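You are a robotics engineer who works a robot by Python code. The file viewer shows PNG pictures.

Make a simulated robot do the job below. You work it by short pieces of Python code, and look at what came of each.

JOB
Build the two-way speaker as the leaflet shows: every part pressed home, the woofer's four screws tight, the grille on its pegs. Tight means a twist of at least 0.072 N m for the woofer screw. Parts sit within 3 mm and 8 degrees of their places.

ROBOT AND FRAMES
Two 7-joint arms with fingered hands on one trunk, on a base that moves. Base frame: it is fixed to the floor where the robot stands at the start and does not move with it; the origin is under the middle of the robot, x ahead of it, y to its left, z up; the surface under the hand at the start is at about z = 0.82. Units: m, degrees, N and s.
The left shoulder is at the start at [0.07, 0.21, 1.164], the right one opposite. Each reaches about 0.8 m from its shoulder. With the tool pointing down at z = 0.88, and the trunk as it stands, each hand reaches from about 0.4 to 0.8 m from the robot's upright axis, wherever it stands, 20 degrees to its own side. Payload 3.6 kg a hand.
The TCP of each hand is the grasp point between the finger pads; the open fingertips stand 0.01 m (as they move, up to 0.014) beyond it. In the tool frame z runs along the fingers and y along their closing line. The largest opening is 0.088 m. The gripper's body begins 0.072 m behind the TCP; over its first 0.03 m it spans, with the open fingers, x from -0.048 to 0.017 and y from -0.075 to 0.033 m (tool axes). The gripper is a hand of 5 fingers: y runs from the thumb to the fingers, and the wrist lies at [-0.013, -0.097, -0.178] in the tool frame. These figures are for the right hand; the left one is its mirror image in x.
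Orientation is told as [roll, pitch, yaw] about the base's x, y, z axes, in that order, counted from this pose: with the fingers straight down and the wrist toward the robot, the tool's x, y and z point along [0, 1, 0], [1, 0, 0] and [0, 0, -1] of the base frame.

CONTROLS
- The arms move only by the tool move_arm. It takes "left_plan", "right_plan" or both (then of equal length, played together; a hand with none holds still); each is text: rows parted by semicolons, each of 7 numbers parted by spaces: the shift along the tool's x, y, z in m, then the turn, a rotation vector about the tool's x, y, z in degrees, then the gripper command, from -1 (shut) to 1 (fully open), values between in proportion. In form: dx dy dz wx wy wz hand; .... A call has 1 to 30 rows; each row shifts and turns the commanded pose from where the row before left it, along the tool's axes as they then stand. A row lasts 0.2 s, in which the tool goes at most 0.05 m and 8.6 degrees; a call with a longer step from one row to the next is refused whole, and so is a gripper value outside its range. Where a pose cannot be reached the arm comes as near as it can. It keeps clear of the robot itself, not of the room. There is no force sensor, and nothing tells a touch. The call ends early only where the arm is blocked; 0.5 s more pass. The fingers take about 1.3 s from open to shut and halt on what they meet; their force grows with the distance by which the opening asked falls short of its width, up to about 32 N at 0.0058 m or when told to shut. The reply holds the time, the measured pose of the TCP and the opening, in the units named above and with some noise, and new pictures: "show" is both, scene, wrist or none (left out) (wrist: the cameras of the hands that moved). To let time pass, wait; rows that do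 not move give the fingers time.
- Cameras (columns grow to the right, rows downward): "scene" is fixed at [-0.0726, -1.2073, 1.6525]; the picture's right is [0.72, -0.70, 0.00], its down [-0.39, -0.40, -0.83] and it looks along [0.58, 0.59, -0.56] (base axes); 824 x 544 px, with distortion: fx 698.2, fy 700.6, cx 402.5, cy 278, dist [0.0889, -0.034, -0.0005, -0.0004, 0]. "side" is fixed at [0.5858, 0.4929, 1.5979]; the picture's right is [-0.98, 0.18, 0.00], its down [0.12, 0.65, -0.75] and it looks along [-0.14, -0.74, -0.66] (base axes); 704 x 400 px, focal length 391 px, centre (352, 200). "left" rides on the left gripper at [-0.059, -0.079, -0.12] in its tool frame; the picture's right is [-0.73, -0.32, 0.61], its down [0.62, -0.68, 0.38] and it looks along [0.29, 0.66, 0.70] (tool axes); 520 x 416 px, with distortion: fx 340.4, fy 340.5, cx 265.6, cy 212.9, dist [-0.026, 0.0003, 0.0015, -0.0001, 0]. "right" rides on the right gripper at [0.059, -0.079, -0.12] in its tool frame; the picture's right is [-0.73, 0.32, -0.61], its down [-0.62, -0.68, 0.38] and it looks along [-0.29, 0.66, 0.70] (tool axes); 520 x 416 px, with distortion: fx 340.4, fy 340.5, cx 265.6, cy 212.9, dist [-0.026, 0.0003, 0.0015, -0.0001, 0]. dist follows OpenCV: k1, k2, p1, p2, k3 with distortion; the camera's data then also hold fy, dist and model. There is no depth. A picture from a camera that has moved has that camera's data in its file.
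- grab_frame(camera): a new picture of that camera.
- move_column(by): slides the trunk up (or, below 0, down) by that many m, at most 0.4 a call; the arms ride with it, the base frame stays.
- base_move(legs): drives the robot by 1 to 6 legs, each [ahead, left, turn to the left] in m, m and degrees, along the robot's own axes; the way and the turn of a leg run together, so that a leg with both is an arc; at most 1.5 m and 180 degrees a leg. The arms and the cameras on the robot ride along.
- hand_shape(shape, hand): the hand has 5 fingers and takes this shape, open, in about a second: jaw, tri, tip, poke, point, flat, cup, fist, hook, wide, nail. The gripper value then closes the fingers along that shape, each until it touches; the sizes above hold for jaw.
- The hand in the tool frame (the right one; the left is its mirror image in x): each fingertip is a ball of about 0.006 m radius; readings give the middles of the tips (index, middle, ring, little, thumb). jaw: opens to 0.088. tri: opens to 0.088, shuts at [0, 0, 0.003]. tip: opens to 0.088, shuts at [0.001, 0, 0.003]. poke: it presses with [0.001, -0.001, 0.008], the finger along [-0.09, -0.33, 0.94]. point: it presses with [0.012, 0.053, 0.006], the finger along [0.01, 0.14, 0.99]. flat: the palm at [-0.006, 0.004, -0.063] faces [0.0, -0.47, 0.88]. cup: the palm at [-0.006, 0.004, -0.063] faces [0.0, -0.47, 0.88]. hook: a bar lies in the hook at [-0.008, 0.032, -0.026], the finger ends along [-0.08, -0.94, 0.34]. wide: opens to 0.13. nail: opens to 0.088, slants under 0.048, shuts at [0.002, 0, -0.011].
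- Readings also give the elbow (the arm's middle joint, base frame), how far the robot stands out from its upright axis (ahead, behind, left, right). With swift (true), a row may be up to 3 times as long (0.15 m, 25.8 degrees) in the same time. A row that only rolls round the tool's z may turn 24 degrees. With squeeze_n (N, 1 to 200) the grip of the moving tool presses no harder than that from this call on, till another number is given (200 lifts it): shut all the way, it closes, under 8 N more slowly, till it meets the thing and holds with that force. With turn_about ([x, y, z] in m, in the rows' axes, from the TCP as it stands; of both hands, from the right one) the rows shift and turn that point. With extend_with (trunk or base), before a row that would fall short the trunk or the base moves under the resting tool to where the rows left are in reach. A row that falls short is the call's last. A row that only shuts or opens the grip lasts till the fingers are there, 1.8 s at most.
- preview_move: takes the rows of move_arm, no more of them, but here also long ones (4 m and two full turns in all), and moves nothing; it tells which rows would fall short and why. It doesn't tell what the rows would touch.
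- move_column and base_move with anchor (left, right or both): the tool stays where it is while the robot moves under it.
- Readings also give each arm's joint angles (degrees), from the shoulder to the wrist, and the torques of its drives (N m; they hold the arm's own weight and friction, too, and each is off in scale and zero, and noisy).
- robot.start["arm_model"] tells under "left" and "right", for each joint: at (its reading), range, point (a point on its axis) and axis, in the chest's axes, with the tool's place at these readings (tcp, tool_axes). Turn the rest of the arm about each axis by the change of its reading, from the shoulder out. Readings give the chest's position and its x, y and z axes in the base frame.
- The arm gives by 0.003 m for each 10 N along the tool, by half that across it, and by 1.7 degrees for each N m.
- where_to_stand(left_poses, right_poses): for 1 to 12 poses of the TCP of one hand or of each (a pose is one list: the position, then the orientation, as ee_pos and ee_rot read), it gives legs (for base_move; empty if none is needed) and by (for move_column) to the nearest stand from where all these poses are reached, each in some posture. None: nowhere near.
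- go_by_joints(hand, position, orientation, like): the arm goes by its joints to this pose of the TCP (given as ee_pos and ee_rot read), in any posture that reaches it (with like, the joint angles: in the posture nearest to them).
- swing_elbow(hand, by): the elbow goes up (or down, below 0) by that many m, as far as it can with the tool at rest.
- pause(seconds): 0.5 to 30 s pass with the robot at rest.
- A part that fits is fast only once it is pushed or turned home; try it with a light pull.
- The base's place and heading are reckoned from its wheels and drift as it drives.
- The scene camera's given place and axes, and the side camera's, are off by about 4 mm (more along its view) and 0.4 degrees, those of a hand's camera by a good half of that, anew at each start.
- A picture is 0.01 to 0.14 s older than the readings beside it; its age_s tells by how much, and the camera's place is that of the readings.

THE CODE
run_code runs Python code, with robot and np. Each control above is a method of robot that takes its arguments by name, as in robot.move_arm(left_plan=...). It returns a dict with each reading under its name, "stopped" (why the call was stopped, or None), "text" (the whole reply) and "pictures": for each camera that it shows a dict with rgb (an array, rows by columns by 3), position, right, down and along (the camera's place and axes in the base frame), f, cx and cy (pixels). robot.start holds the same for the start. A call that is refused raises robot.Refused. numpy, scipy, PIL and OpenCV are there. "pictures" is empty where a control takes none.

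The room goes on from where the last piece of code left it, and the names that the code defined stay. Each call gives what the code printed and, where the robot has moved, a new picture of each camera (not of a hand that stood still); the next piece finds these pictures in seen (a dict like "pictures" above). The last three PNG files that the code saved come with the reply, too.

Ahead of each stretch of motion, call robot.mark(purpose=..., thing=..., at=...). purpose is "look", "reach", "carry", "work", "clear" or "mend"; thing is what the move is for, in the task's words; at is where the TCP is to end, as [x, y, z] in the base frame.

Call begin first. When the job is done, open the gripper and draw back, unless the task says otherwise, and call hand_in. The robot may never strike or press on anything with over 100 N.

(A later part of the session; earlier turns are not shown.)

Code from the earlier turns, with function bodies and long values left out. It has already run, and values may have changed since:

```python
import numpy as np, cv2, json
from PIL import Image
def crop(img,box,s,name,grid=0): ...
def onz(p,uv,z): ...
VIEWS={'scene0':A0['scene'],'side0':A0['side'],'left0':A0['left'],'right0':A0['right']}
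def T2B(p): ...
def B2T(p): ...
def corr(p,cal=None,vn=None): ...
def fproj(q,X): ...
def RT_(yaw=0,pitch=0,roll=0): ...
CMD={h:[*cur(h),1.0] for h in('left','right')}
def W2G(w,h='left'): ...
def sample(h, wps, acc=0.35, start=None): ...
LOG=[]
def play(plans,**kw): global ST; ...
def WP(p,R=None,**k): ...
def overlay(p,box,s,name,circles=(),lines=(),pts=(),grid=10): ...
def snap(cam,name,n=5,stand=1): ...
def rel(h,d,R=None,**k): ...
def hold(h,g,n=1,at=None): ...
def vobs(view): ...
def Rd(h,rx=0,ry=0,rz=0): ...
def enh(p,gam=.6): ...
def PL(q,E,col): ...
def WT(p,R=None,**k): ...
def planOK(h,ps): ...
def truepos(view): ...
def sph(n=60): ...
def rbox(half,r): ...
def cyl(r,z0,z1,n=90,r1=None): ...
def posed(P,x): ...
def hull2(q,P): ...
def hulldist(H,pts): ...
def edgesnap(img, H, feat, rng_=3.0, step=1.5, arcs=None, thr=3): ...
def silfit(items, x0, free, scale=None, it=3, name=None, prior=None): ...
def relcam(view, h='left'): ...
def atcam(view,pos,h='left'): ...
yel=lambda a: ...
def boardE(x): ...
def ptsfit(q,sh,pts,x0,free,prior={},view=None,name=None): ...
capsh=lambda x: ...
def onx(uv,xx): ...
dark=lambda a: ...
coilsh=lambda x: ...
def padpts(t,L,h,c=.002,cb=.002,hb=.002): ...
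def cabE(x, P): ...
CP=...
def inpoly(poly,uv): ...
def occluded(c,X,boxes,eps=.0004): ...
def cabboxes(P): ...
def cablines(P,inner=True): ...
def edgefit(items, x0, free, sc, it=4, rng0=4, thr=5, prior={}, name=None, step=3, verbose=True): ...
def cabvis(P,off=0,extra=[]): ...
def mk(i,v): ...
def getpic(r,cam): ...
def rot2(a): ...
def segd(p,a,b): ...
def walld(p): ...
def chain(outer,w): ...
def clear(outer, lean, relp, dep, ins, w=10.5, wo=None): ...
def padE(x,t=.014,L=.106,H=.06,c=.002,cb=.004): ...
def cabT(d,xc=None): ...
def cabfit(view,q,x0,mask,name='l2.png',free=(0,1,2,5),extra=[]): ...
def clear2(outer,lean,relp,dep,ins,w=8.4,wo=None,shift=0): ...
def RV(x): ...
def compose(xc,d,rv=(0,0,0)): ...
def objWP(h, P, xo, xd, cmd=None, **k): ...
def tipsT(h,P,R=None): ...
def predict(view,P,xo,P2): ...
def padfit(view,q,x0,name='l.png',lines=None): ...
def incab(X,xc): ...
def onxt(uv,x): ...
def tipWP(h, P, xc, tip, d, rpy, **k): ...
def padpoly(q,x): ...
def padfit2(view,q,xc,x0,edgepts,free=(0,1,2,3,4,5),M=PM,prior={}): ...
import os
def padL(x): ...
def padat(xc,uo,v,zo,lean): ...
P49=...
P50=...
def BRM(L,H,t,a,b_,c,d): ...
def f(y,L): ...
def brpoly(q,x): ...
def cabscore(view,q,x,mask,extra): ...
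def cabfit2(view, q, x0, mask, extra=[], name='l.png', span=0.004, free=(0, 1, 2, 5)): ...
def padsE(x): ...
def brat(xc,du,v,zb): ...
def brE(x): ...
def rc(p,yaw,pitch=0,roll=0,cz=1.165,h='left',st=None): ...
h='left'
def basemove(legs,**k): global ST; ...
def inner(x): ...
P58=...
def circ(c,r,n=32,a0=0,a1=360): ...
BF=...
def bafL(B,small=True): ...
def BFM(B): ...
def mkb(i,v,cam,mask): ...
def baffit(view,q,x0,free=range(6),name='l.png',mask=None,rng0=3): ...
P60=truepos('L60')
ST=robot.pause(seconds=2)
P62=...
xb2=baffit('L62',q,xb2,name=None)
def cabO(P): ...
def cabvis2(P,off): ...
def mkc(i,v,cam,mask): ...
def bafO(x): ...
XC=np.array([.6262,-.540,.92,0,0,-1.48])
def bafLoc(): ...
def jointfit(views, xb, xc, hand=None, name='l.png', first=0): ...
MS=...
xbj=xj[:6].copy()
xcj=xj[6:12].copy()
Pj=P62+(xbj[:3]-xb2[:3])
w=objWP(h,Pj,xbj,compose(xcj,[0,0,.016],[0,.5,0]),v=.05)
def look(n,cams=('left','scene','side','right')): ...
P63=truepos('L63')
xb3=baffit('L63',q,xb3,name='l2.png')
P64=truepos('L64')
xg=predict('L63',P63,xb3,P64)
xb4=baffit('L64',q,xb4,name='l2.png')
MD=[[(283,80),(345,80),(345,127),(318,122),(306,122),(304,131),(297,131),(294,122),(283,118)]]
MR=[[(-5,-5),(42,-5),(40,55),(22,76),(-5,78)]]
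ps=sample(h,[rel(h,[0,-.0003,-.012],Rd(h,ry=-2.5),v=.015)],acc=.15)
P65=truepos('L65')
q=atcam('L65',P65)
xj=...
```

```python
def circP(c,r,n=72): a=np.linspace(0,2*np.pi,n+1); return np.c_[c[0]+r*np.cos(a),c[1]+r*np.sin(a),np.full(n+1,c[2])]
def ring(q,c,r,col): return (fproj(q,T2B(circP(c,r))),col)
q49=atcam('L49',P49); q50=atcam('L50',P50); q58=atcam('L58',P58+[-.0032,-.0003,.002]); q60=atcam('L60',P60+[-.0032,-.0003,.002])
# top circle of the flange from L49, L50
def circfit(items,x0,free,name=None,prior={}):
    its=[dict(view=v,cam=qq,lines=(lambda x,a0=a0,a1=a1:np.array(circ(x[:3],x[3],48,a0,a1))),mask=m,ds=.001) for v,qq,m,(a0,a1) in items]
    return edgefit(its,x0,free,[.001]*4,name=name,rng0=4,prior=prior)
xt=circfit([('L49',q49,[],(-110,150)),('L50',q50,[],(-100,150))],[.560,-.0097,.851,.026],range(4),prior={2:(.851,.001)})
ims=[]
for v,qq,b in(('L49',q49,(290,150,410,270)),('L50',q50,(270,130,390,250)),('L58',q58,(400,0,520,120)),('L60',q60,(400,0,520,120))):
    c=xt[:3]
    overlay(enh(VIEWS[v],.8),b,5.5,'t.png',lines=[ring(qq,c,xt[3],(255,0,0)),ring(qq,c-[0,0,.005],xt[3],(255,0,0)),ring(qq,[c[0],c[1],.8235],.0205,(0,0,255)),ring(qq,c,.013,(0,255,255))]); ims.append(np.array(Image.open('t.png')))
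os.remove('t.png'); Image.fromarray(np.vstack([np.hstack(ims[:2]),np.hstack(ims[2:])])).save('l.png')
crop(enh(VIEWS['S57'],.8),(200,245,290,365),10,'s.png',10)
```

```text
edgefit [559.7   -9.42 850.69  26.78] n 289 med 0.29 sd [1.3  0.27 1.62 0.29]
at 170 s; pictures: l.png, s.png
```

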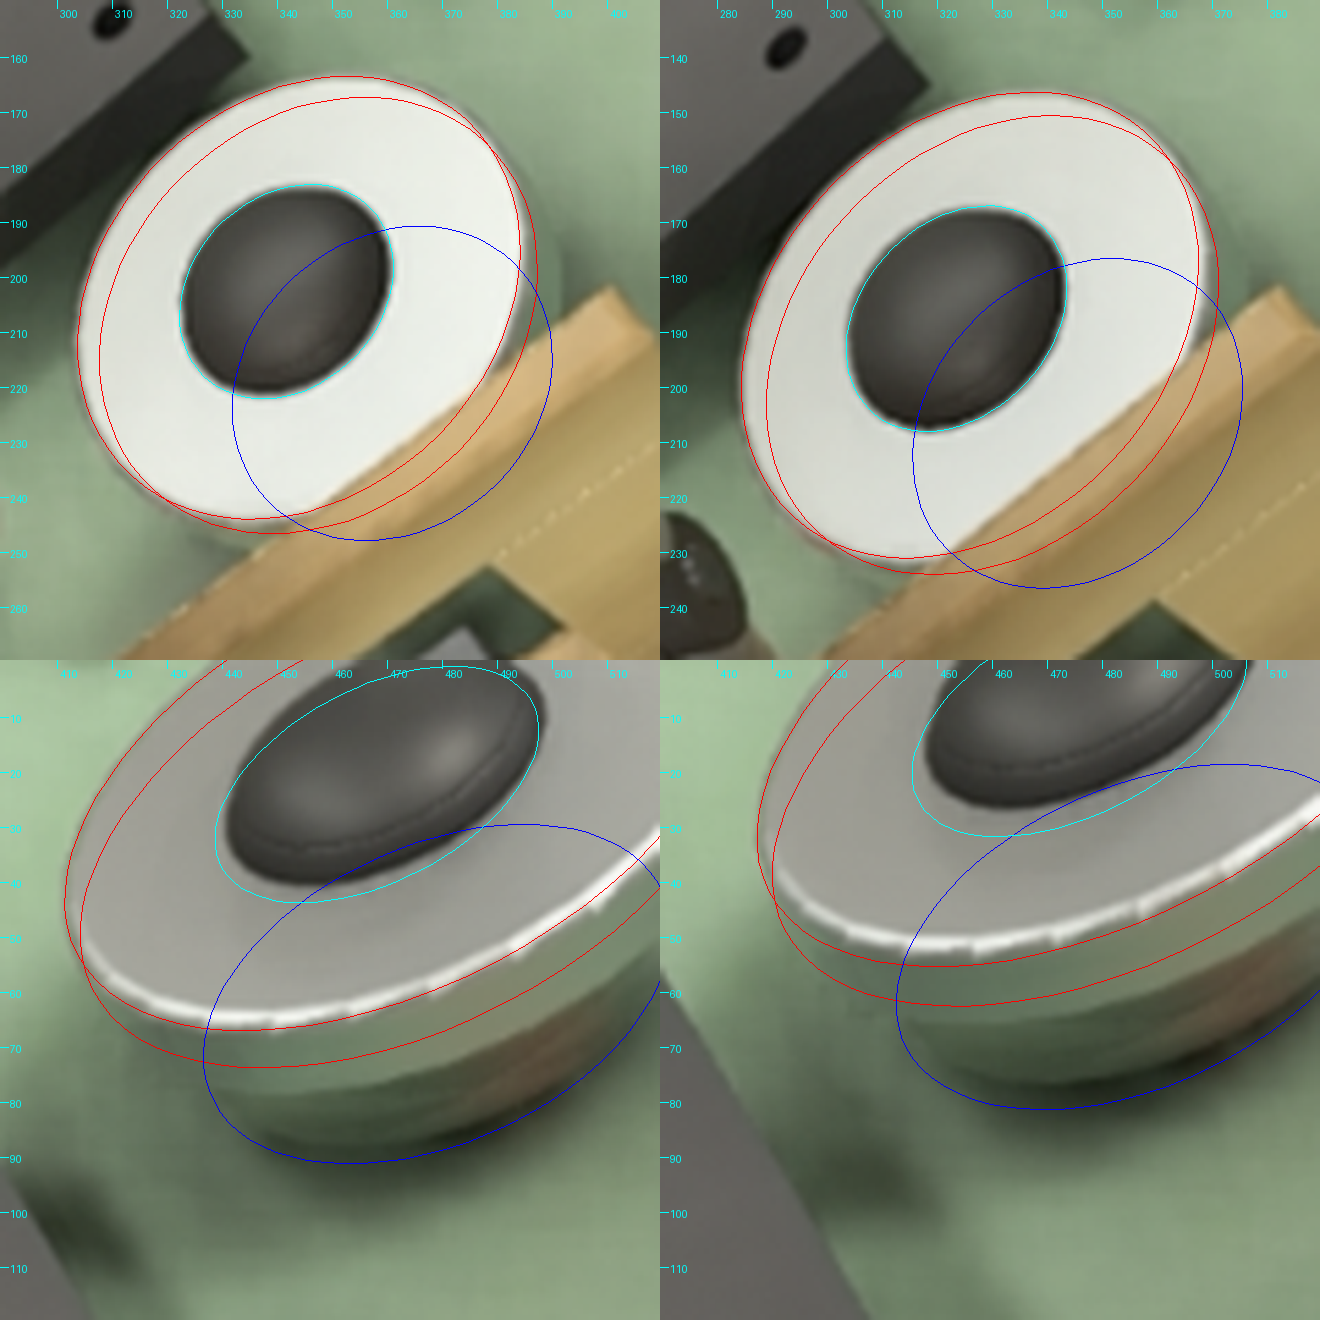

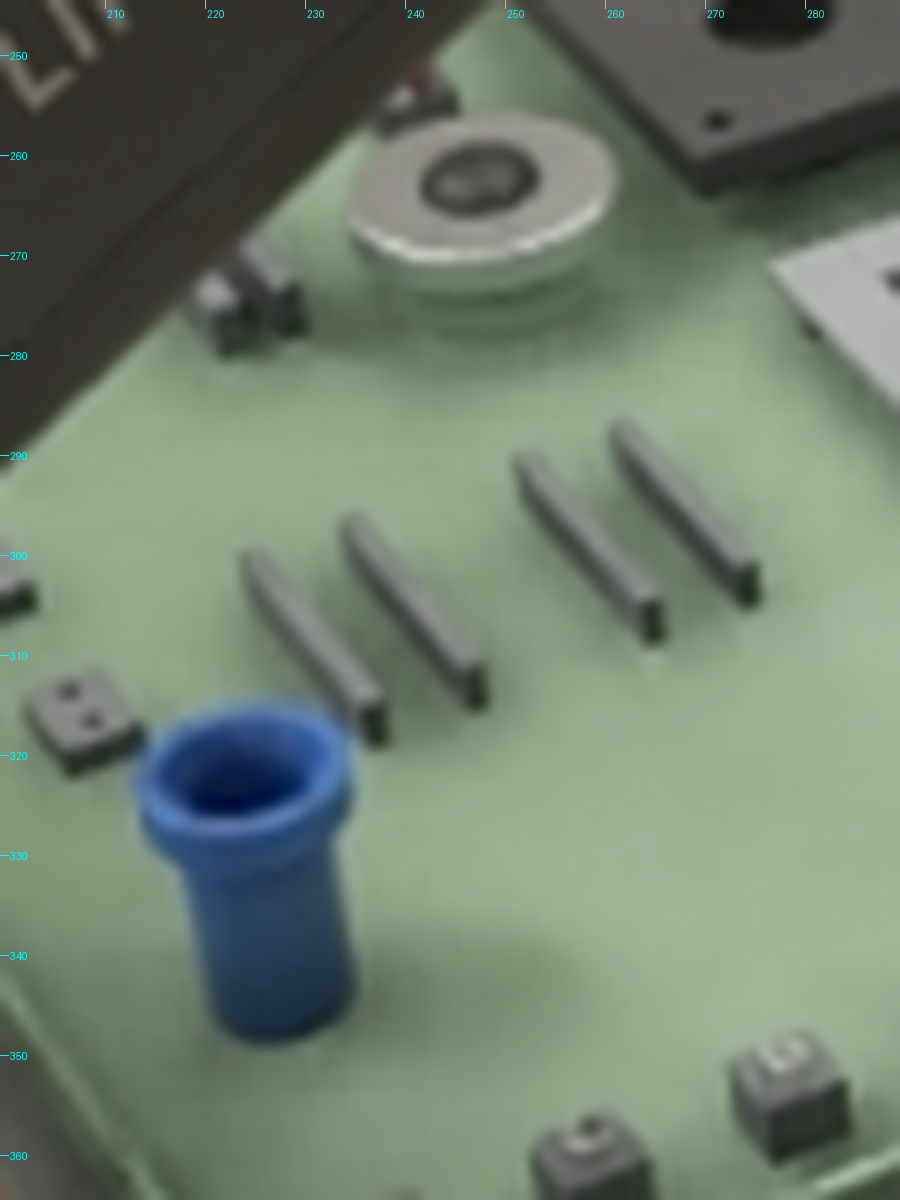

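```python
h='left'
robot.mark(purpose='clear',thing='baffle',at=T2B([.645,-.548,.96]).tolist())
psa=sample(h,[rel(h,[0,0,.0065],Rd(h,ry=-2),v=.03)],acc=.2); psa+=hold(h,W2G(.047),at=psa[-1])
p0=B2T(psa[-1][0]); g=W2G(.068)
psb=sample(h,[WP([p0[0],p0[1],.962],v=.12,b=.02),WP([.60,-.25,.955],RT_(-35,0),b=.1),WT([.5615,-.0094,.895],RT_(0,0),b=.025),WT([.5615,-.0094,.8510],RT_(0,0),v=.08)],start=psa[-1])
psb=[(p,R,(g if i>=4 else gg)) for i,(p,R,gg) in enumerate(psb)]
print(len(psb),planOK(h,psa+psb))
if planOK(h,psa+psb):
    play({h:psa})
    robot.mark(purpose='reach',thing='tweeter',at=T2B([.5615,-.0094,.851]).tolist())
    play({h:psb})
    snap('left','L66'); P66=truepos('L66'); q=atcam('L66',P66); c=np.array([.5597,-.0094,.8515])
    overlay(enh(VIEWS['L66'],.8),(150,120,450,416),4,'l.png',lines=[ring(q,c,.0265,(255,0,0)),ring(q,c-[0,0,.01],.027,(255,0,0)),ring(q,c,.013,(0,255,255))])
```

```text
20 True
TEXT: ["left joints allow a turn about the tool's z of: [20.0, -110.0]"]
left t 172.5 T [ 0.6448 -0.5471  0.9155] rpy [ -5.3  -0.8 -78.2] err mm [-2.4  2.3  0. ] deg [-0.3  0.1 -0.2] w 0.0474 chest 1.1642 
   q [84.2, 1.9, -94.6, 54.5, 113.1, -52.0, -34.4] 
   tq [21.29, -1.21, 4.03, 0.09, 0.25, 0.4, 0.09] stopped None
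TEXT: ["left joints allow a turn about the tool's z of: [10.0, -120.0]"]
left t 177.6 T [ 0.5624 -0.0077  0.8498] rpy [-0.1  0.  -0.1] err mm [-0.9  2.1 -0.2] deg [-0.1  0.  -0.1] w 0.0677 chest 1.1628 
   q [95.6, 81.6, -121.3, 104.8, 57.5, -32.9, 41.9] 
   tq [9.98, -1.89, 4.77, 0.07, -0.24, 0.35, 0.13] stopped None
L66 tool by cam pose [ 0.5632 -0.0099  0.8499] minus cmd [-0.1 -0.1 -0.1] [ 0.08 -0.12 -0.06]
at 178 s; pictures: scene, left, side, l.png
```

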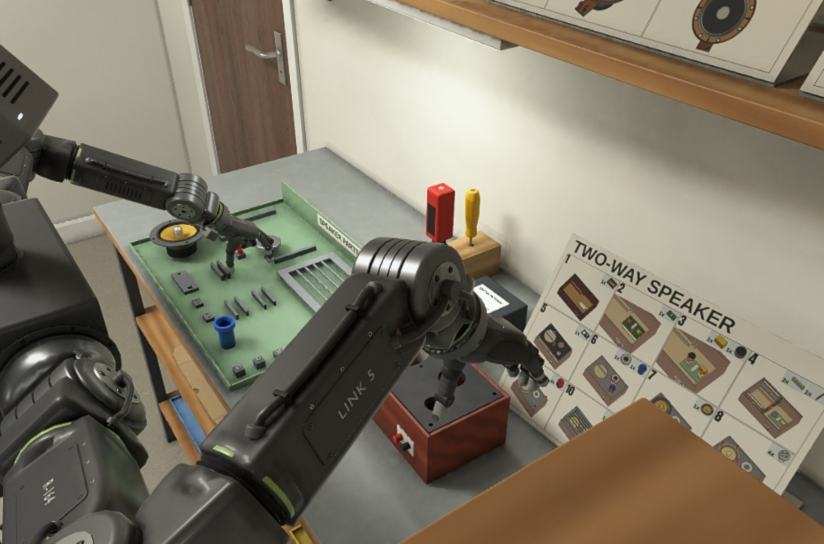

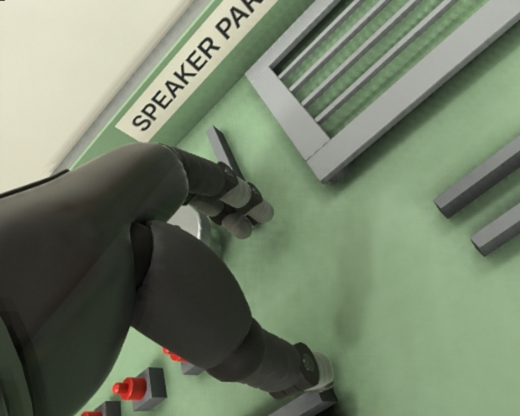

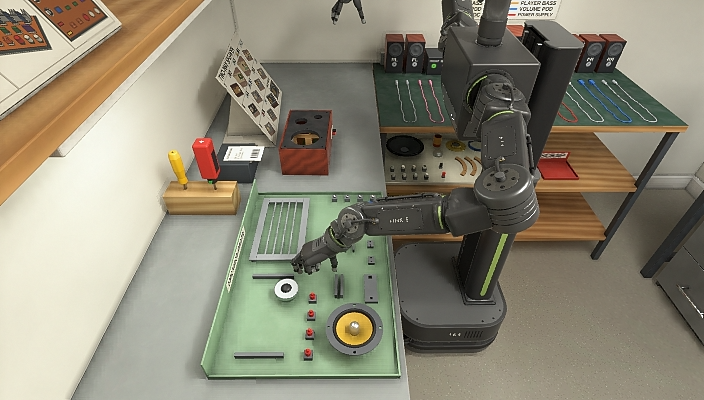

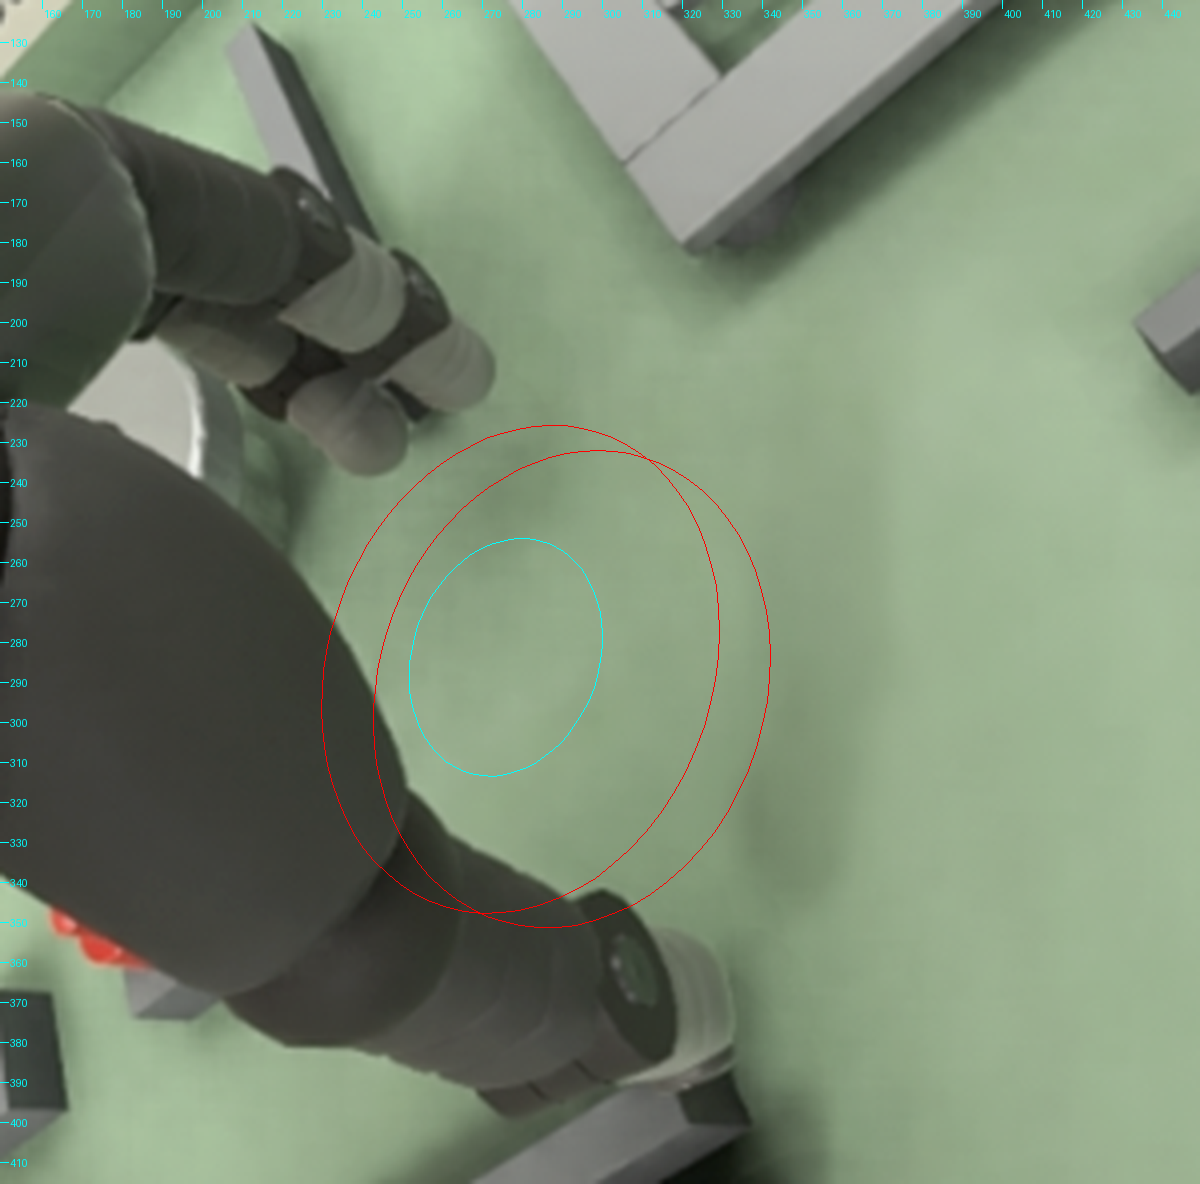

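```python
look(66,('scene','side'))
qd=corr(VIEWS['D66']); qs=corr(VIEWS['S66'])
c0=B2T(onz(qd,(286,288.5),.8515)); print(c0)
xt2=circfit([('D66',qd,[],(0,360))],np.r_[c0,.0268],(0,1))
xt1=circfit([('D62',corr(VIEWS['D62']),[],(0,360))],[.5597,-.0094,.8515,.0268],(0,1))
a=np.hstack([VIEWS['D62']['rgb'][250:370,260:350],VIEWS['D66']['rgb'][250:370,260:350]]); crop(a,(0,0,180,120),8,'d.png')
crop(enh(VIEWS['S66'],.8),(190,200,300,290),10,'s.png',10)
for l in LOG[-3:]: print(l['time_s'],l['left_joint angles'])
```

```text
[0.6303 0.0488 0.8515]
edgefit [630.61  47.21] n 144 med 0.16 sd [0.5  0.57]
edgefit [559.19  -7.36] n 144 med 0.19 sd [0.54 0.64]
170.3 [83.7, 0.4, -93.9, 50.7, 115.0, -54.4, -36.2]
172.5 [84.2, 1.9, -94.6, 54.5, 113.1, -52.0, -34.4]
177.6 [95.6, 81.6, -121.3, 104.8, 57.5, -32.9, 41.9]
at 178 s; pictures: d.png, s.png
```

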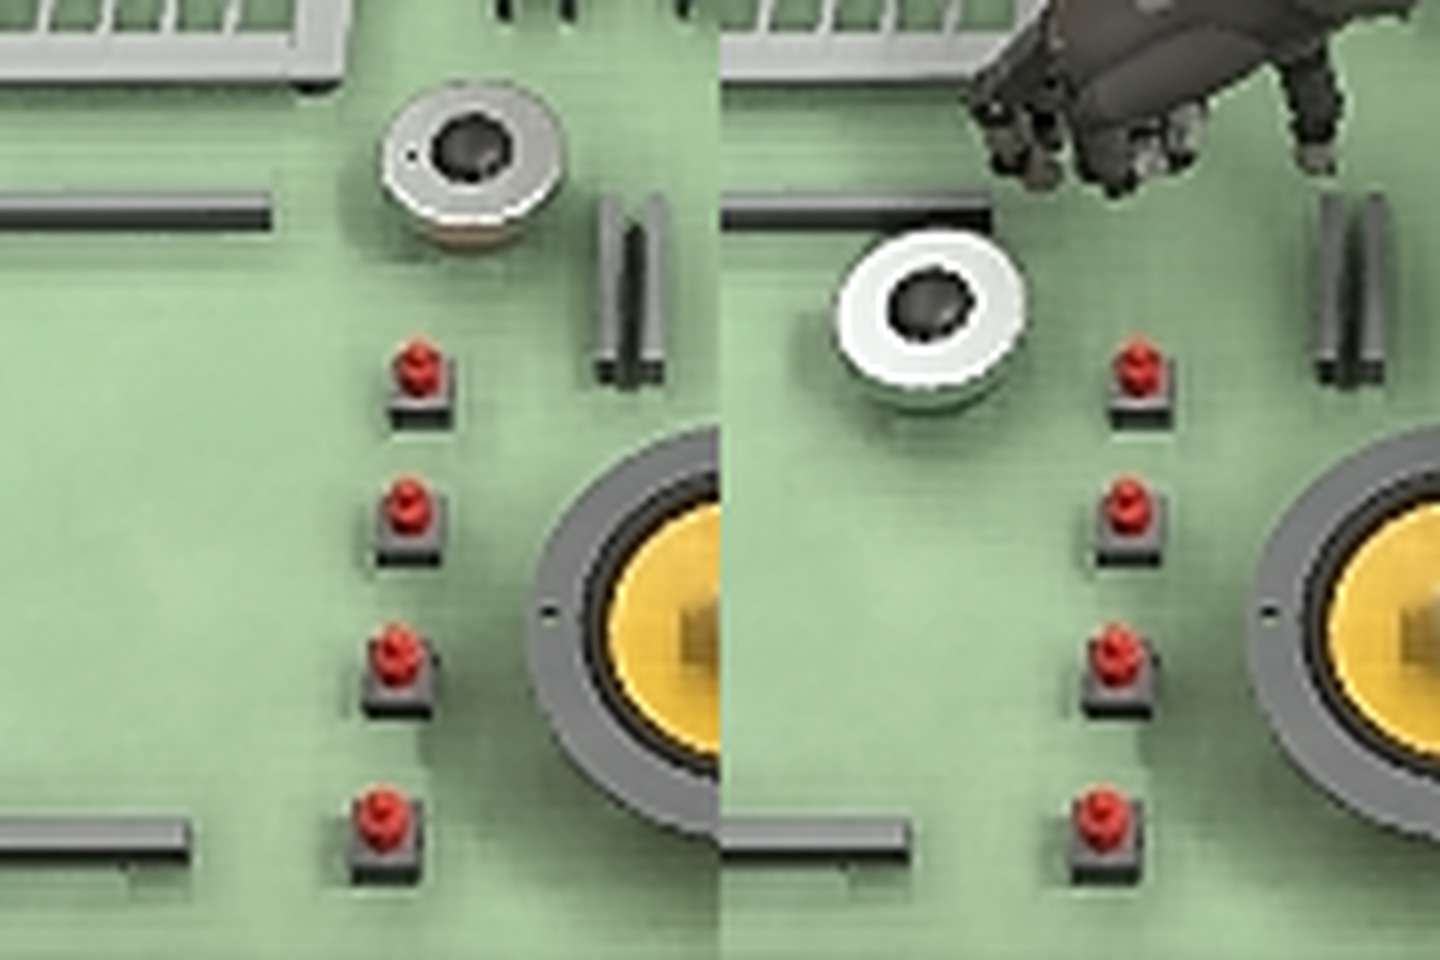

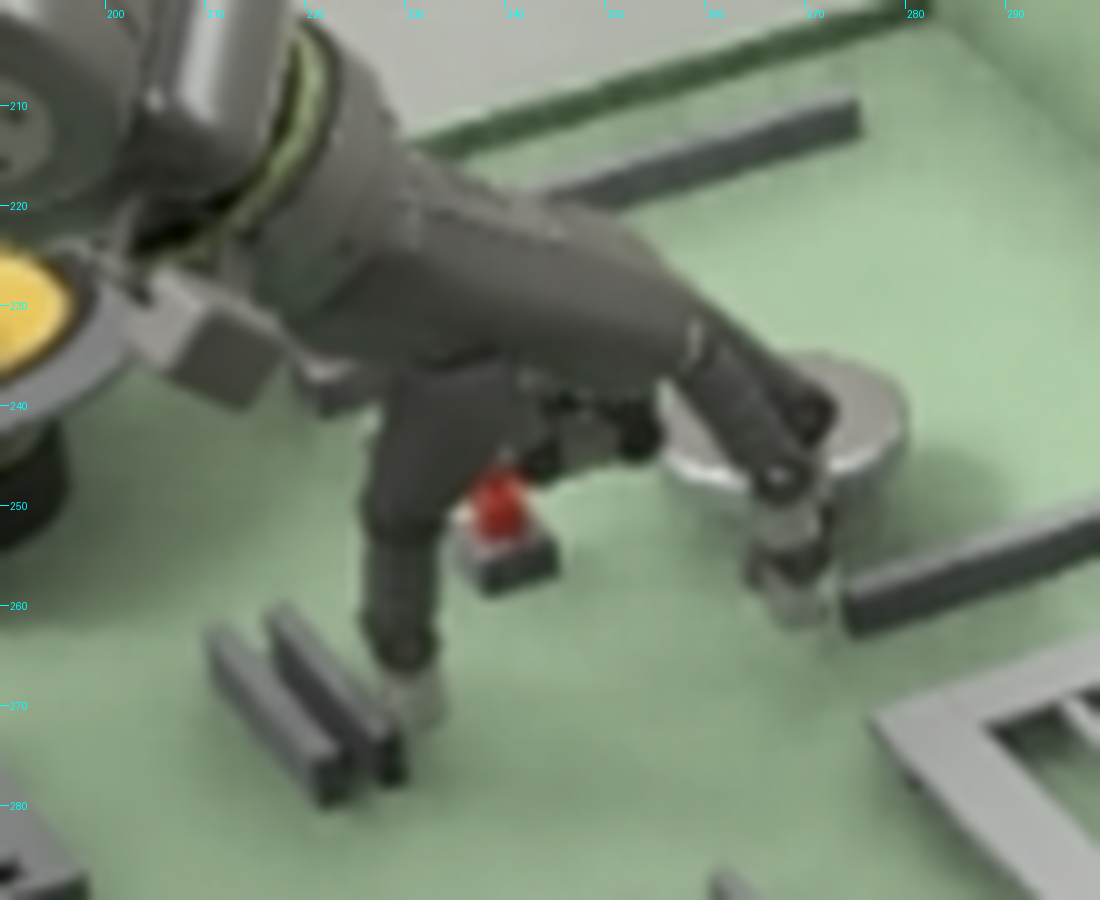

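```python
ct=np.array([.6311,.0452,.8515])
OFF=np.array([-.0008,.0004,.0003])
ps=sample(h,[rel(h,[0,0,.028],v=.1,b=.015),WT([ct[0]+.0018,ct[1],.876],RT_(0,0),v=.12)],acc=.3)
print(len(ps),planOK(h,ps))
robot.mark(purpose='mend',thing='tweeter',at=T2B(ct).tolist())
play({h:ps})
snap('left','L67'); P67=truepos('L67'); q=atcam('L67',P67)
HP4=[(0,195),(70,168),(140,140),(175,145),(228,158),(262,182),(277,212),(268,228),(252,240),(235,242),(255,315),(300,340),(330,352),(336,390),(280,402),(222,384),(130,330),(75,416),(0,416)]
xt=circfit([('L67',q,[HP4],(0,360))],np.r_[ct,.0266],(0,1),name='l.png'); print(P67,ST['left_fingertips'])
```

```text
7 True
TEXT: ["left joints allow a turn about the tool's z of: [0.0, 0.0]"]
left t 179.3 T [0.633  0.0456 0.874 ] rpy [-0.2  0.1 -0.1] err mm [-0.7  0.8 -1.7] deg [-0.2  0.1 -0.1] w 0.0677 chest 1.1668 
   q [95.1, 71.7, -117.9, 81.6, 86.4, -30.9, 13.8] 
   tq [13.3, -1.8, 4.71, -0.64, -0.12, 0.66, 0.13] stopped None
L67 tool by cam pose [0.634  0.0446 0.8763] minus cmd [ 0.3 -0.2  0.6] [ 0.01 -0.01 -0.14]
edgefit [629.26  47.52] n 97 med 0.27 sd [0.17 0.16]
[0.6333 0.0443 0.8753] [[-0.0069, 0.0398, 0.0041], [0.008, 0.0401, 0.0024], [0.0208, -0.0059, -0.0469], [0.0304, -0.0071, -0.0522], [0.0, -0.041, 0.0025]]
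at 179 s; pictures: scene, left, side, l.png
```

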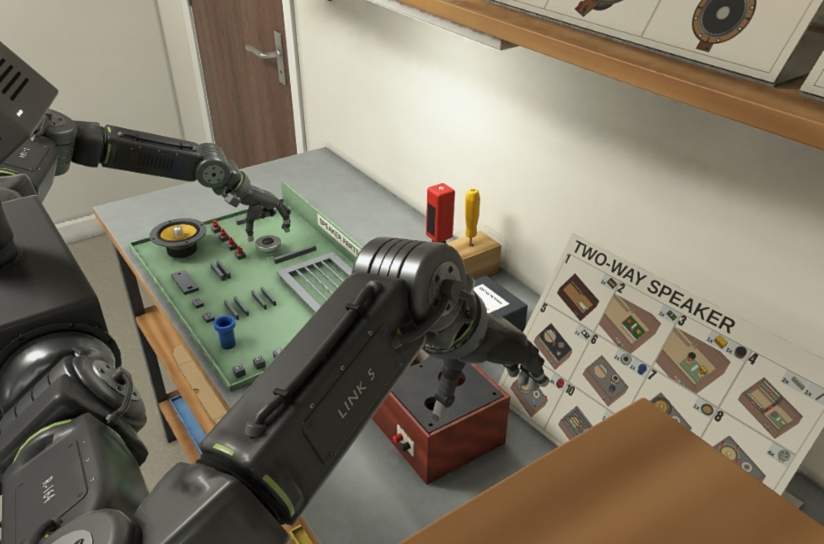

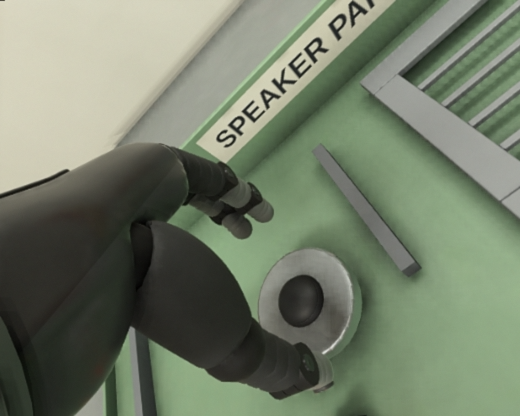

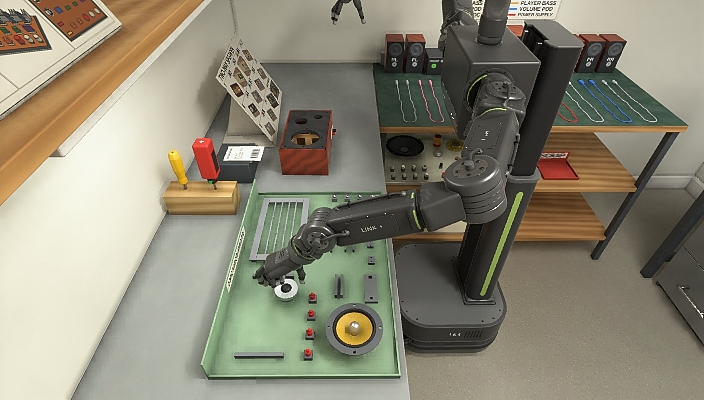

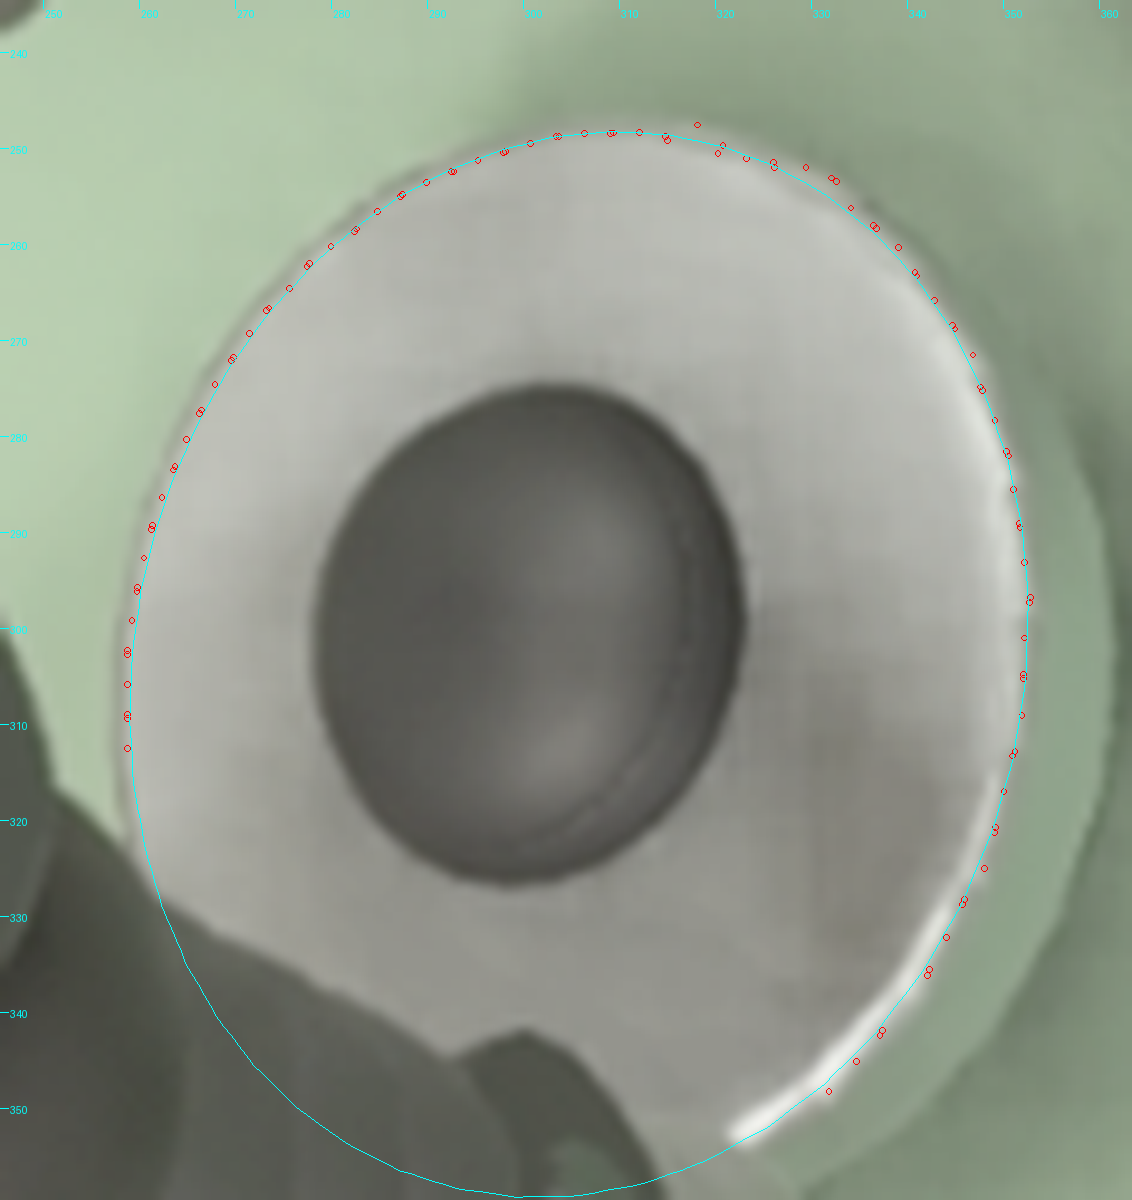

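```python
print(circfit([('L67',q,[HP4],(0,360))],xt,(0,1,2)))
d=np.array([-.0022,.0032,-.0243])
ps=sample(h,[rel(h,[d[0],d[1],-.008],v=.05,b=.004),rel(h,d,v=.05)],acc=.25); ps+=hold(h,-1,at=ps[-1])
Pt=posed(np.array([.025,-.0448,.042]),XC)
psB=sample(h,[dict(p=ps[-1][0]+[0,0,.05],v=.12,b=.03),WT([.62,-.25,.975],RT_(-18,0),b=.1),WT(Pt+[0,.01,.012],RT_(-30,0),b=.01),WT(Pt,RT_(-30,0),v=.06)],start=ps[-1])
psC=sample(h,[WT(Pt-[0,0,.04],RT_(-30,0))],start=psB[-1])
print(len(psB),planOK(h,ps+psB+psC))
play({h:ps},squeeze_n=12)
snap('left','L68'); P68=truepos('L68'); q=atcam('L68',P68); print(ST['left_fingertips'])
crop(enh(VIEWS['L68'],.8),(180,160,400,400),5,'l.png',10)
```

```text
edgefit [628.61  47.28 852.54] n 99 med 0.16 sd [0.43 0.25 0.68]
[0.6286 0.0473 0.8525 0.0266]
20 True
TEXT: ["left joints allow a turn about the tool's z of: [0.0, 0.0]"]
left t 181.9 T [0.6313 0.05   0.8515] rpy [-0.1  0.  -0.1] err mm [-0.2  2.   0.1] deg [-0.1  0.  -0.1] w 0.05 chest 1.1668 
   q [91.5, 70.7, -118.1, 79.7, 86.8, -27.2, 13.5] 
   tq [13.69, -1.47, 4.77, -1.07, 0.02, 0.88, 0.04] stopped None
L68 tool by cam pose [0.6307 0.0486 0.8524] minus cmd [-0.8  0.6  1. ] [ 0.02 -0.11 -0.01]
[[-0.0069, 0.0306, 0.0038], [0.0081, 0.0294, 0.003], [0.021, -0.0063, -0.0477], [0.0299, -0.0074, -0.0536], [0.0001, -0.0312, 0.0027]]
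at 182 s; pictures: scene, left, side, l.png
```

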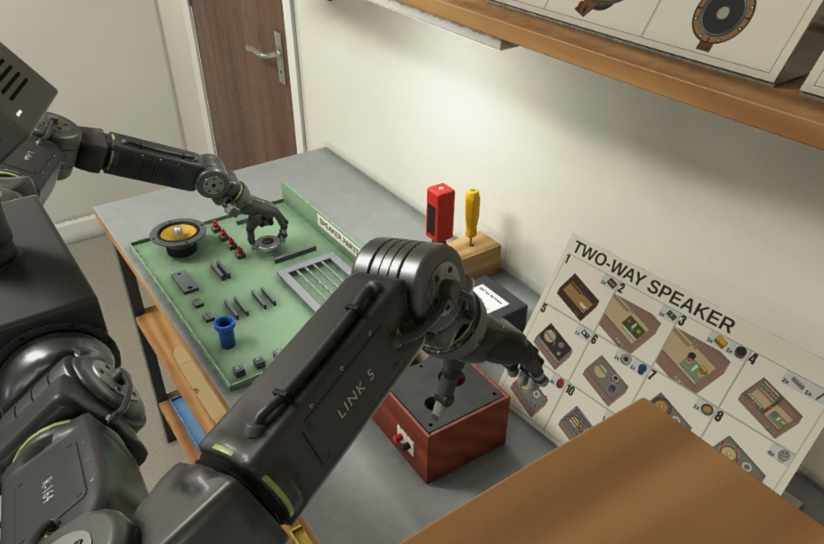

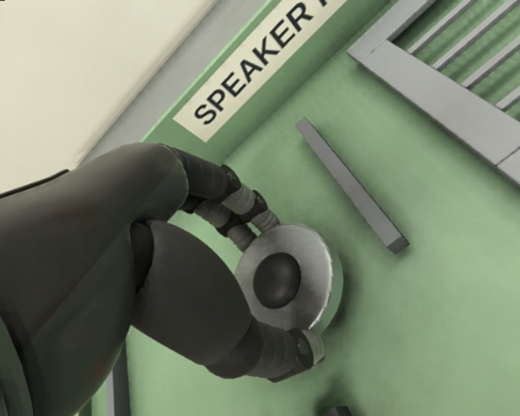

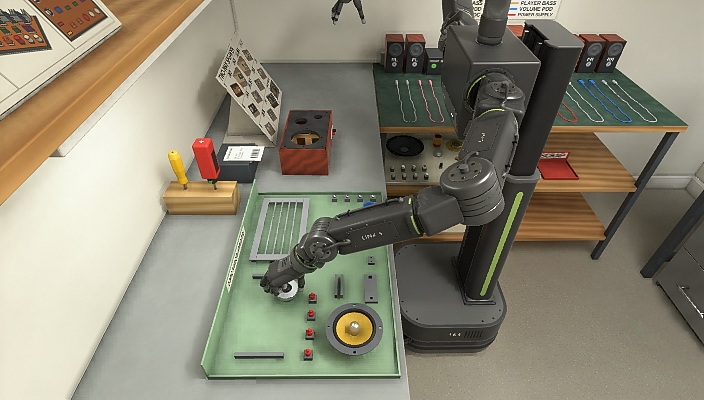

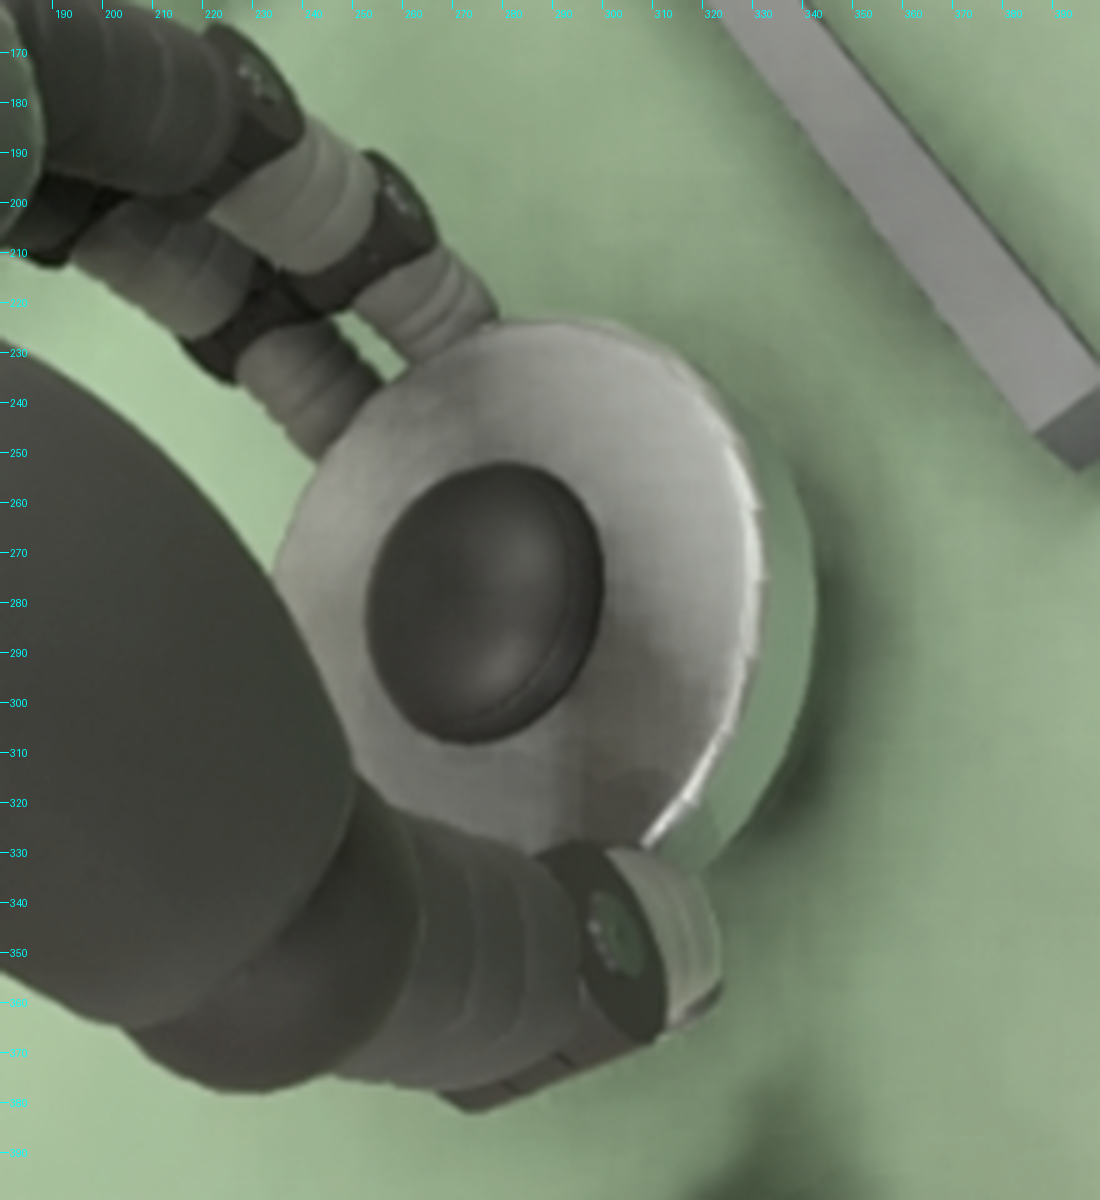

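```python
Pt=posed(np.array([.025,-.0448,.046]),XC)
psB=sample(h,[rel(h,[0,0,.06],v=.12,b=.03),WT([.62,-.25,.99],RT_(-18,0),b=.1),WT(Pt+[0,.02,.018],RT_(-30,0),b=.015),WT(Pt,RT_(-30,0),v=.06)])
print(len(psB),planOK(h,psB))
robot.mark(purpose='carry',thing='tweeter',at=T2B(Pt-[0,0,.036]).tolist())
play({h:psB})
look(69); P69=truepos('L69'); q=atcam('L69',P69)
crop(enh(VIEWS['L69'],.6),(0,0,520,416),2.6,'l.png',20)
```

```text
22 True
TEXT: ["left joints allow a turn about the tool's z of: [70.0, -50.0]"]
left t 187.6 T [ 0.6503 -0.5841  0.9659] rpy [ -0.2  -0.2 -30. ] err mm [-0.6  1.8  0.2] deg [-0.3 -0.1  0. ] w 0.0474 chest 1.1653 
   q [96.1, -3.3, -102.8, 70.2, 70.8, -53.8, 53.5] 
   tq [21.43, 1.2, 5.05, -0.93, -0.32, 0.42, 0.06] stopped None
L69 tool by cam pose [ 0.6498 -0.587   0.9654] minus cmd [-1.  -1.2 -0.3] [-0.11 -0.01  0.08]
R69 tool by cam pose [ 0.4905 -0.8276  1.1688] minus cmd [3.9 1.4 1.5] [-0.1  -0.03  0.03]
at 188 s; pictures: scene, left, side, l.png
```

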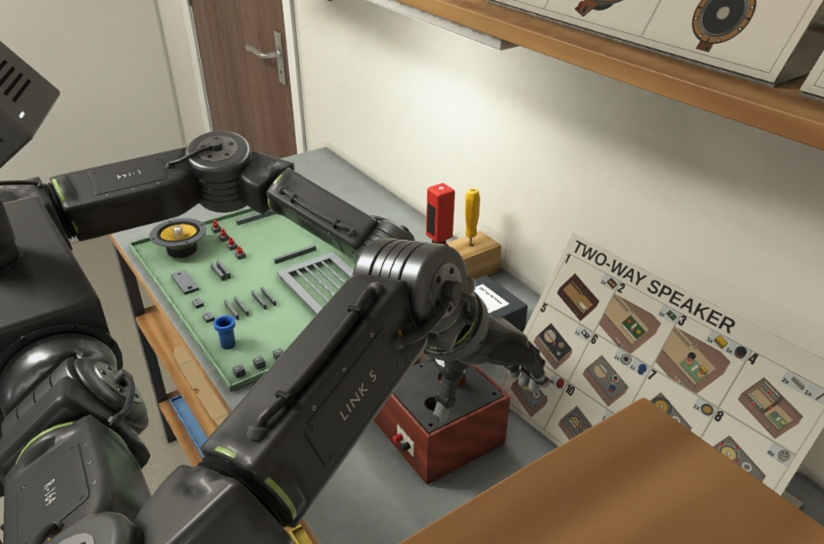

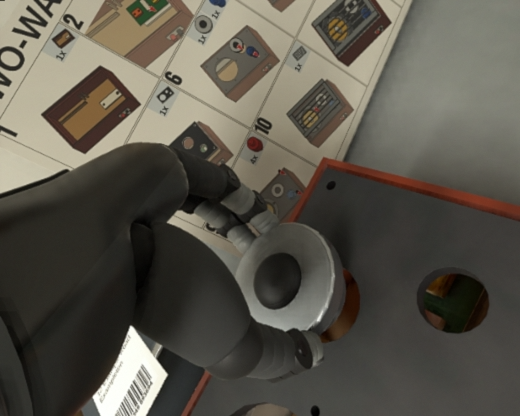

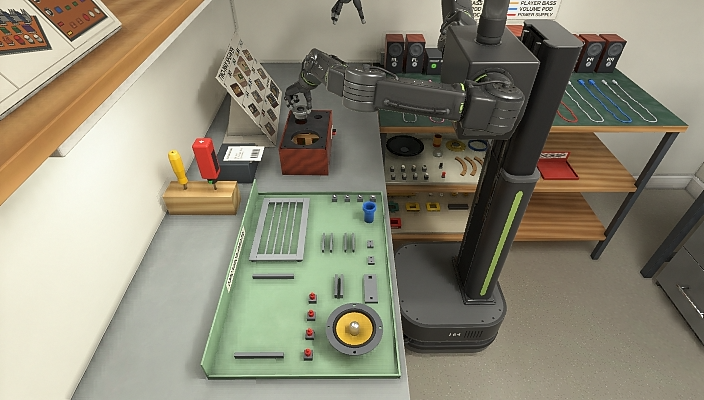

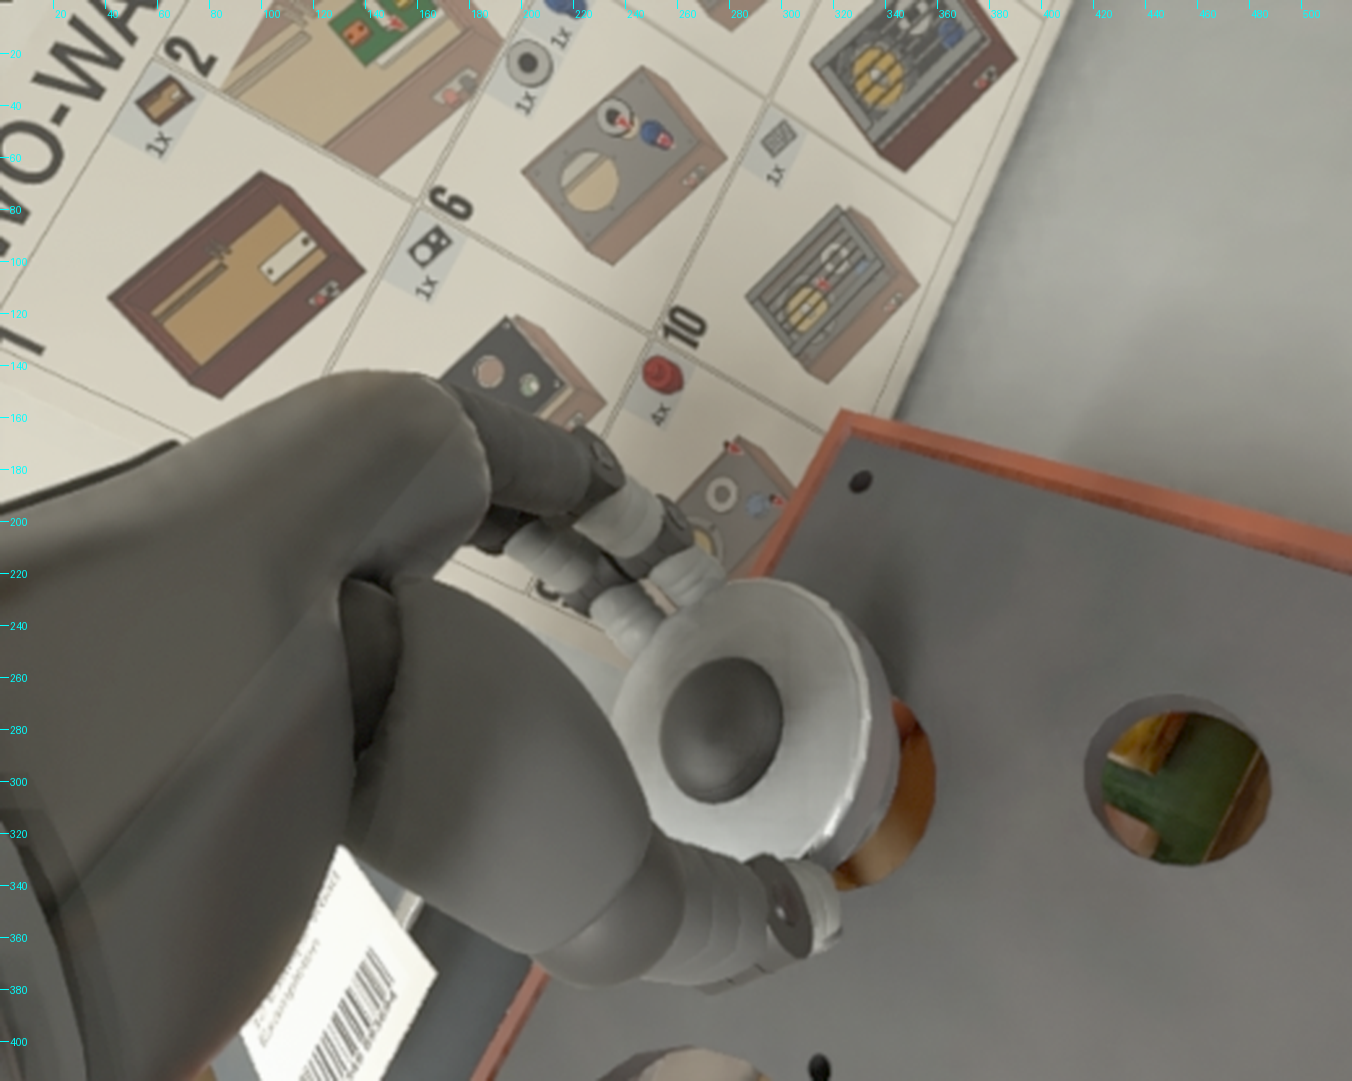

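```python
def twL(x,dims):
    r0,r1,z1,r2,z2=dims
    return posed(np.array(circ([0,0,0],r0,48)+circ([0,0,z1],r1,32)+circ([0,0,z2],r2,24,TA-60,TA+60)),x)
HP5=[(0,195),(70,168),(140,140),(175,145),(228,158),(262,182),(281,222),(262,238),(245,255),(233,275),(252,313),(290,326),(322,330),(326,365),(280,386),(222,384),(130,330),(75,416),(0,416)]
q68=atcam('L68',P68); TA=-125
x=edgefit([dict(view='L68',cam=q68,lines=lambda x:twL(x[:6],x[6:]),mask=[HP5],ds=.001)],np.r_[P68+[-.0005,0,.0005],0,0,0,.0266,.013,0,.0272,-.010],[0,1,2,7,8,10],[.001]*3+[1]*3+[.001]*5,name='l2.png',rng0=4)
TW=x[6:].copy(); print('rel',(x[:3]-P68)*1000)
x68=x[:6].copy(); xg=predict('L68',P68,x68,P69)
xt=edgefit([dict(view='L69',cam=q,lines=lambda x:twL(x,TW),mask=[HP5],ds=.001)],xg,[0,1,2,3,4],[.001]*3+[1]*3,name='l3.png',rng0=4)
print('rel',(xt[:3]-P69)*1000, RV(xt)[:,2])
def topL(): return np.array(list(bafL(BF)[4:])+cablines(CP)[:4])
TL=topL()
def topfit(view,q,x0,mask,free=(0,1,2,5),name='l.png',rng0=5,L=None,prior={}):
    L=TL if L is None else L
    return edgefit([dict(view=view,cam=q,lines=lambda x:posed(L,x),mask=mask,ds=.0015)],x0,free,[.001]*3+[1]*3,name=name,rng0=rng0,prior=prior)
TWP=hull2(q,posed(cyl(.0275,0,-.010),xt)).tolist()
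xc=topfit('L69',q,XC+[.001,0,0,0,0,0],[HP5,TWP])
print('tw in cab',incab(xt[:3],xc)*1000,'bottom',incab(posed(np.array([0,0,-.028]),xt),xc)*1000)
```

```text
edgefit [630.    48.34 850.28  12.79   1.88  -8.36] n 208 med 0.27 sd [0.64 0.42 1.27 0.16 0.52 0.42]
rel [-0.8733 -0.2065 -1.8057]
edgefit [ 648.4  -586.23  964.47    1.51   -1.25] n 186 med 0.46 sd [0.6  0.14 0.82 1.43 1.18]
rel [-1.4749  0.084  -1.3226] [-0.0276 -0.0196  0.9994]
edgefit [ 627.66 -539.02  918.71   -1.38] n 250 med 0.21 sd [0.2  0.11 0.31 0.12]
tw in cab [ 21.8735 -46.6974  45.766 ] bottom [ 22.6336 -46.129   17.7821]
at 188 s; pictures: l2.png, l3.png, l.png
```

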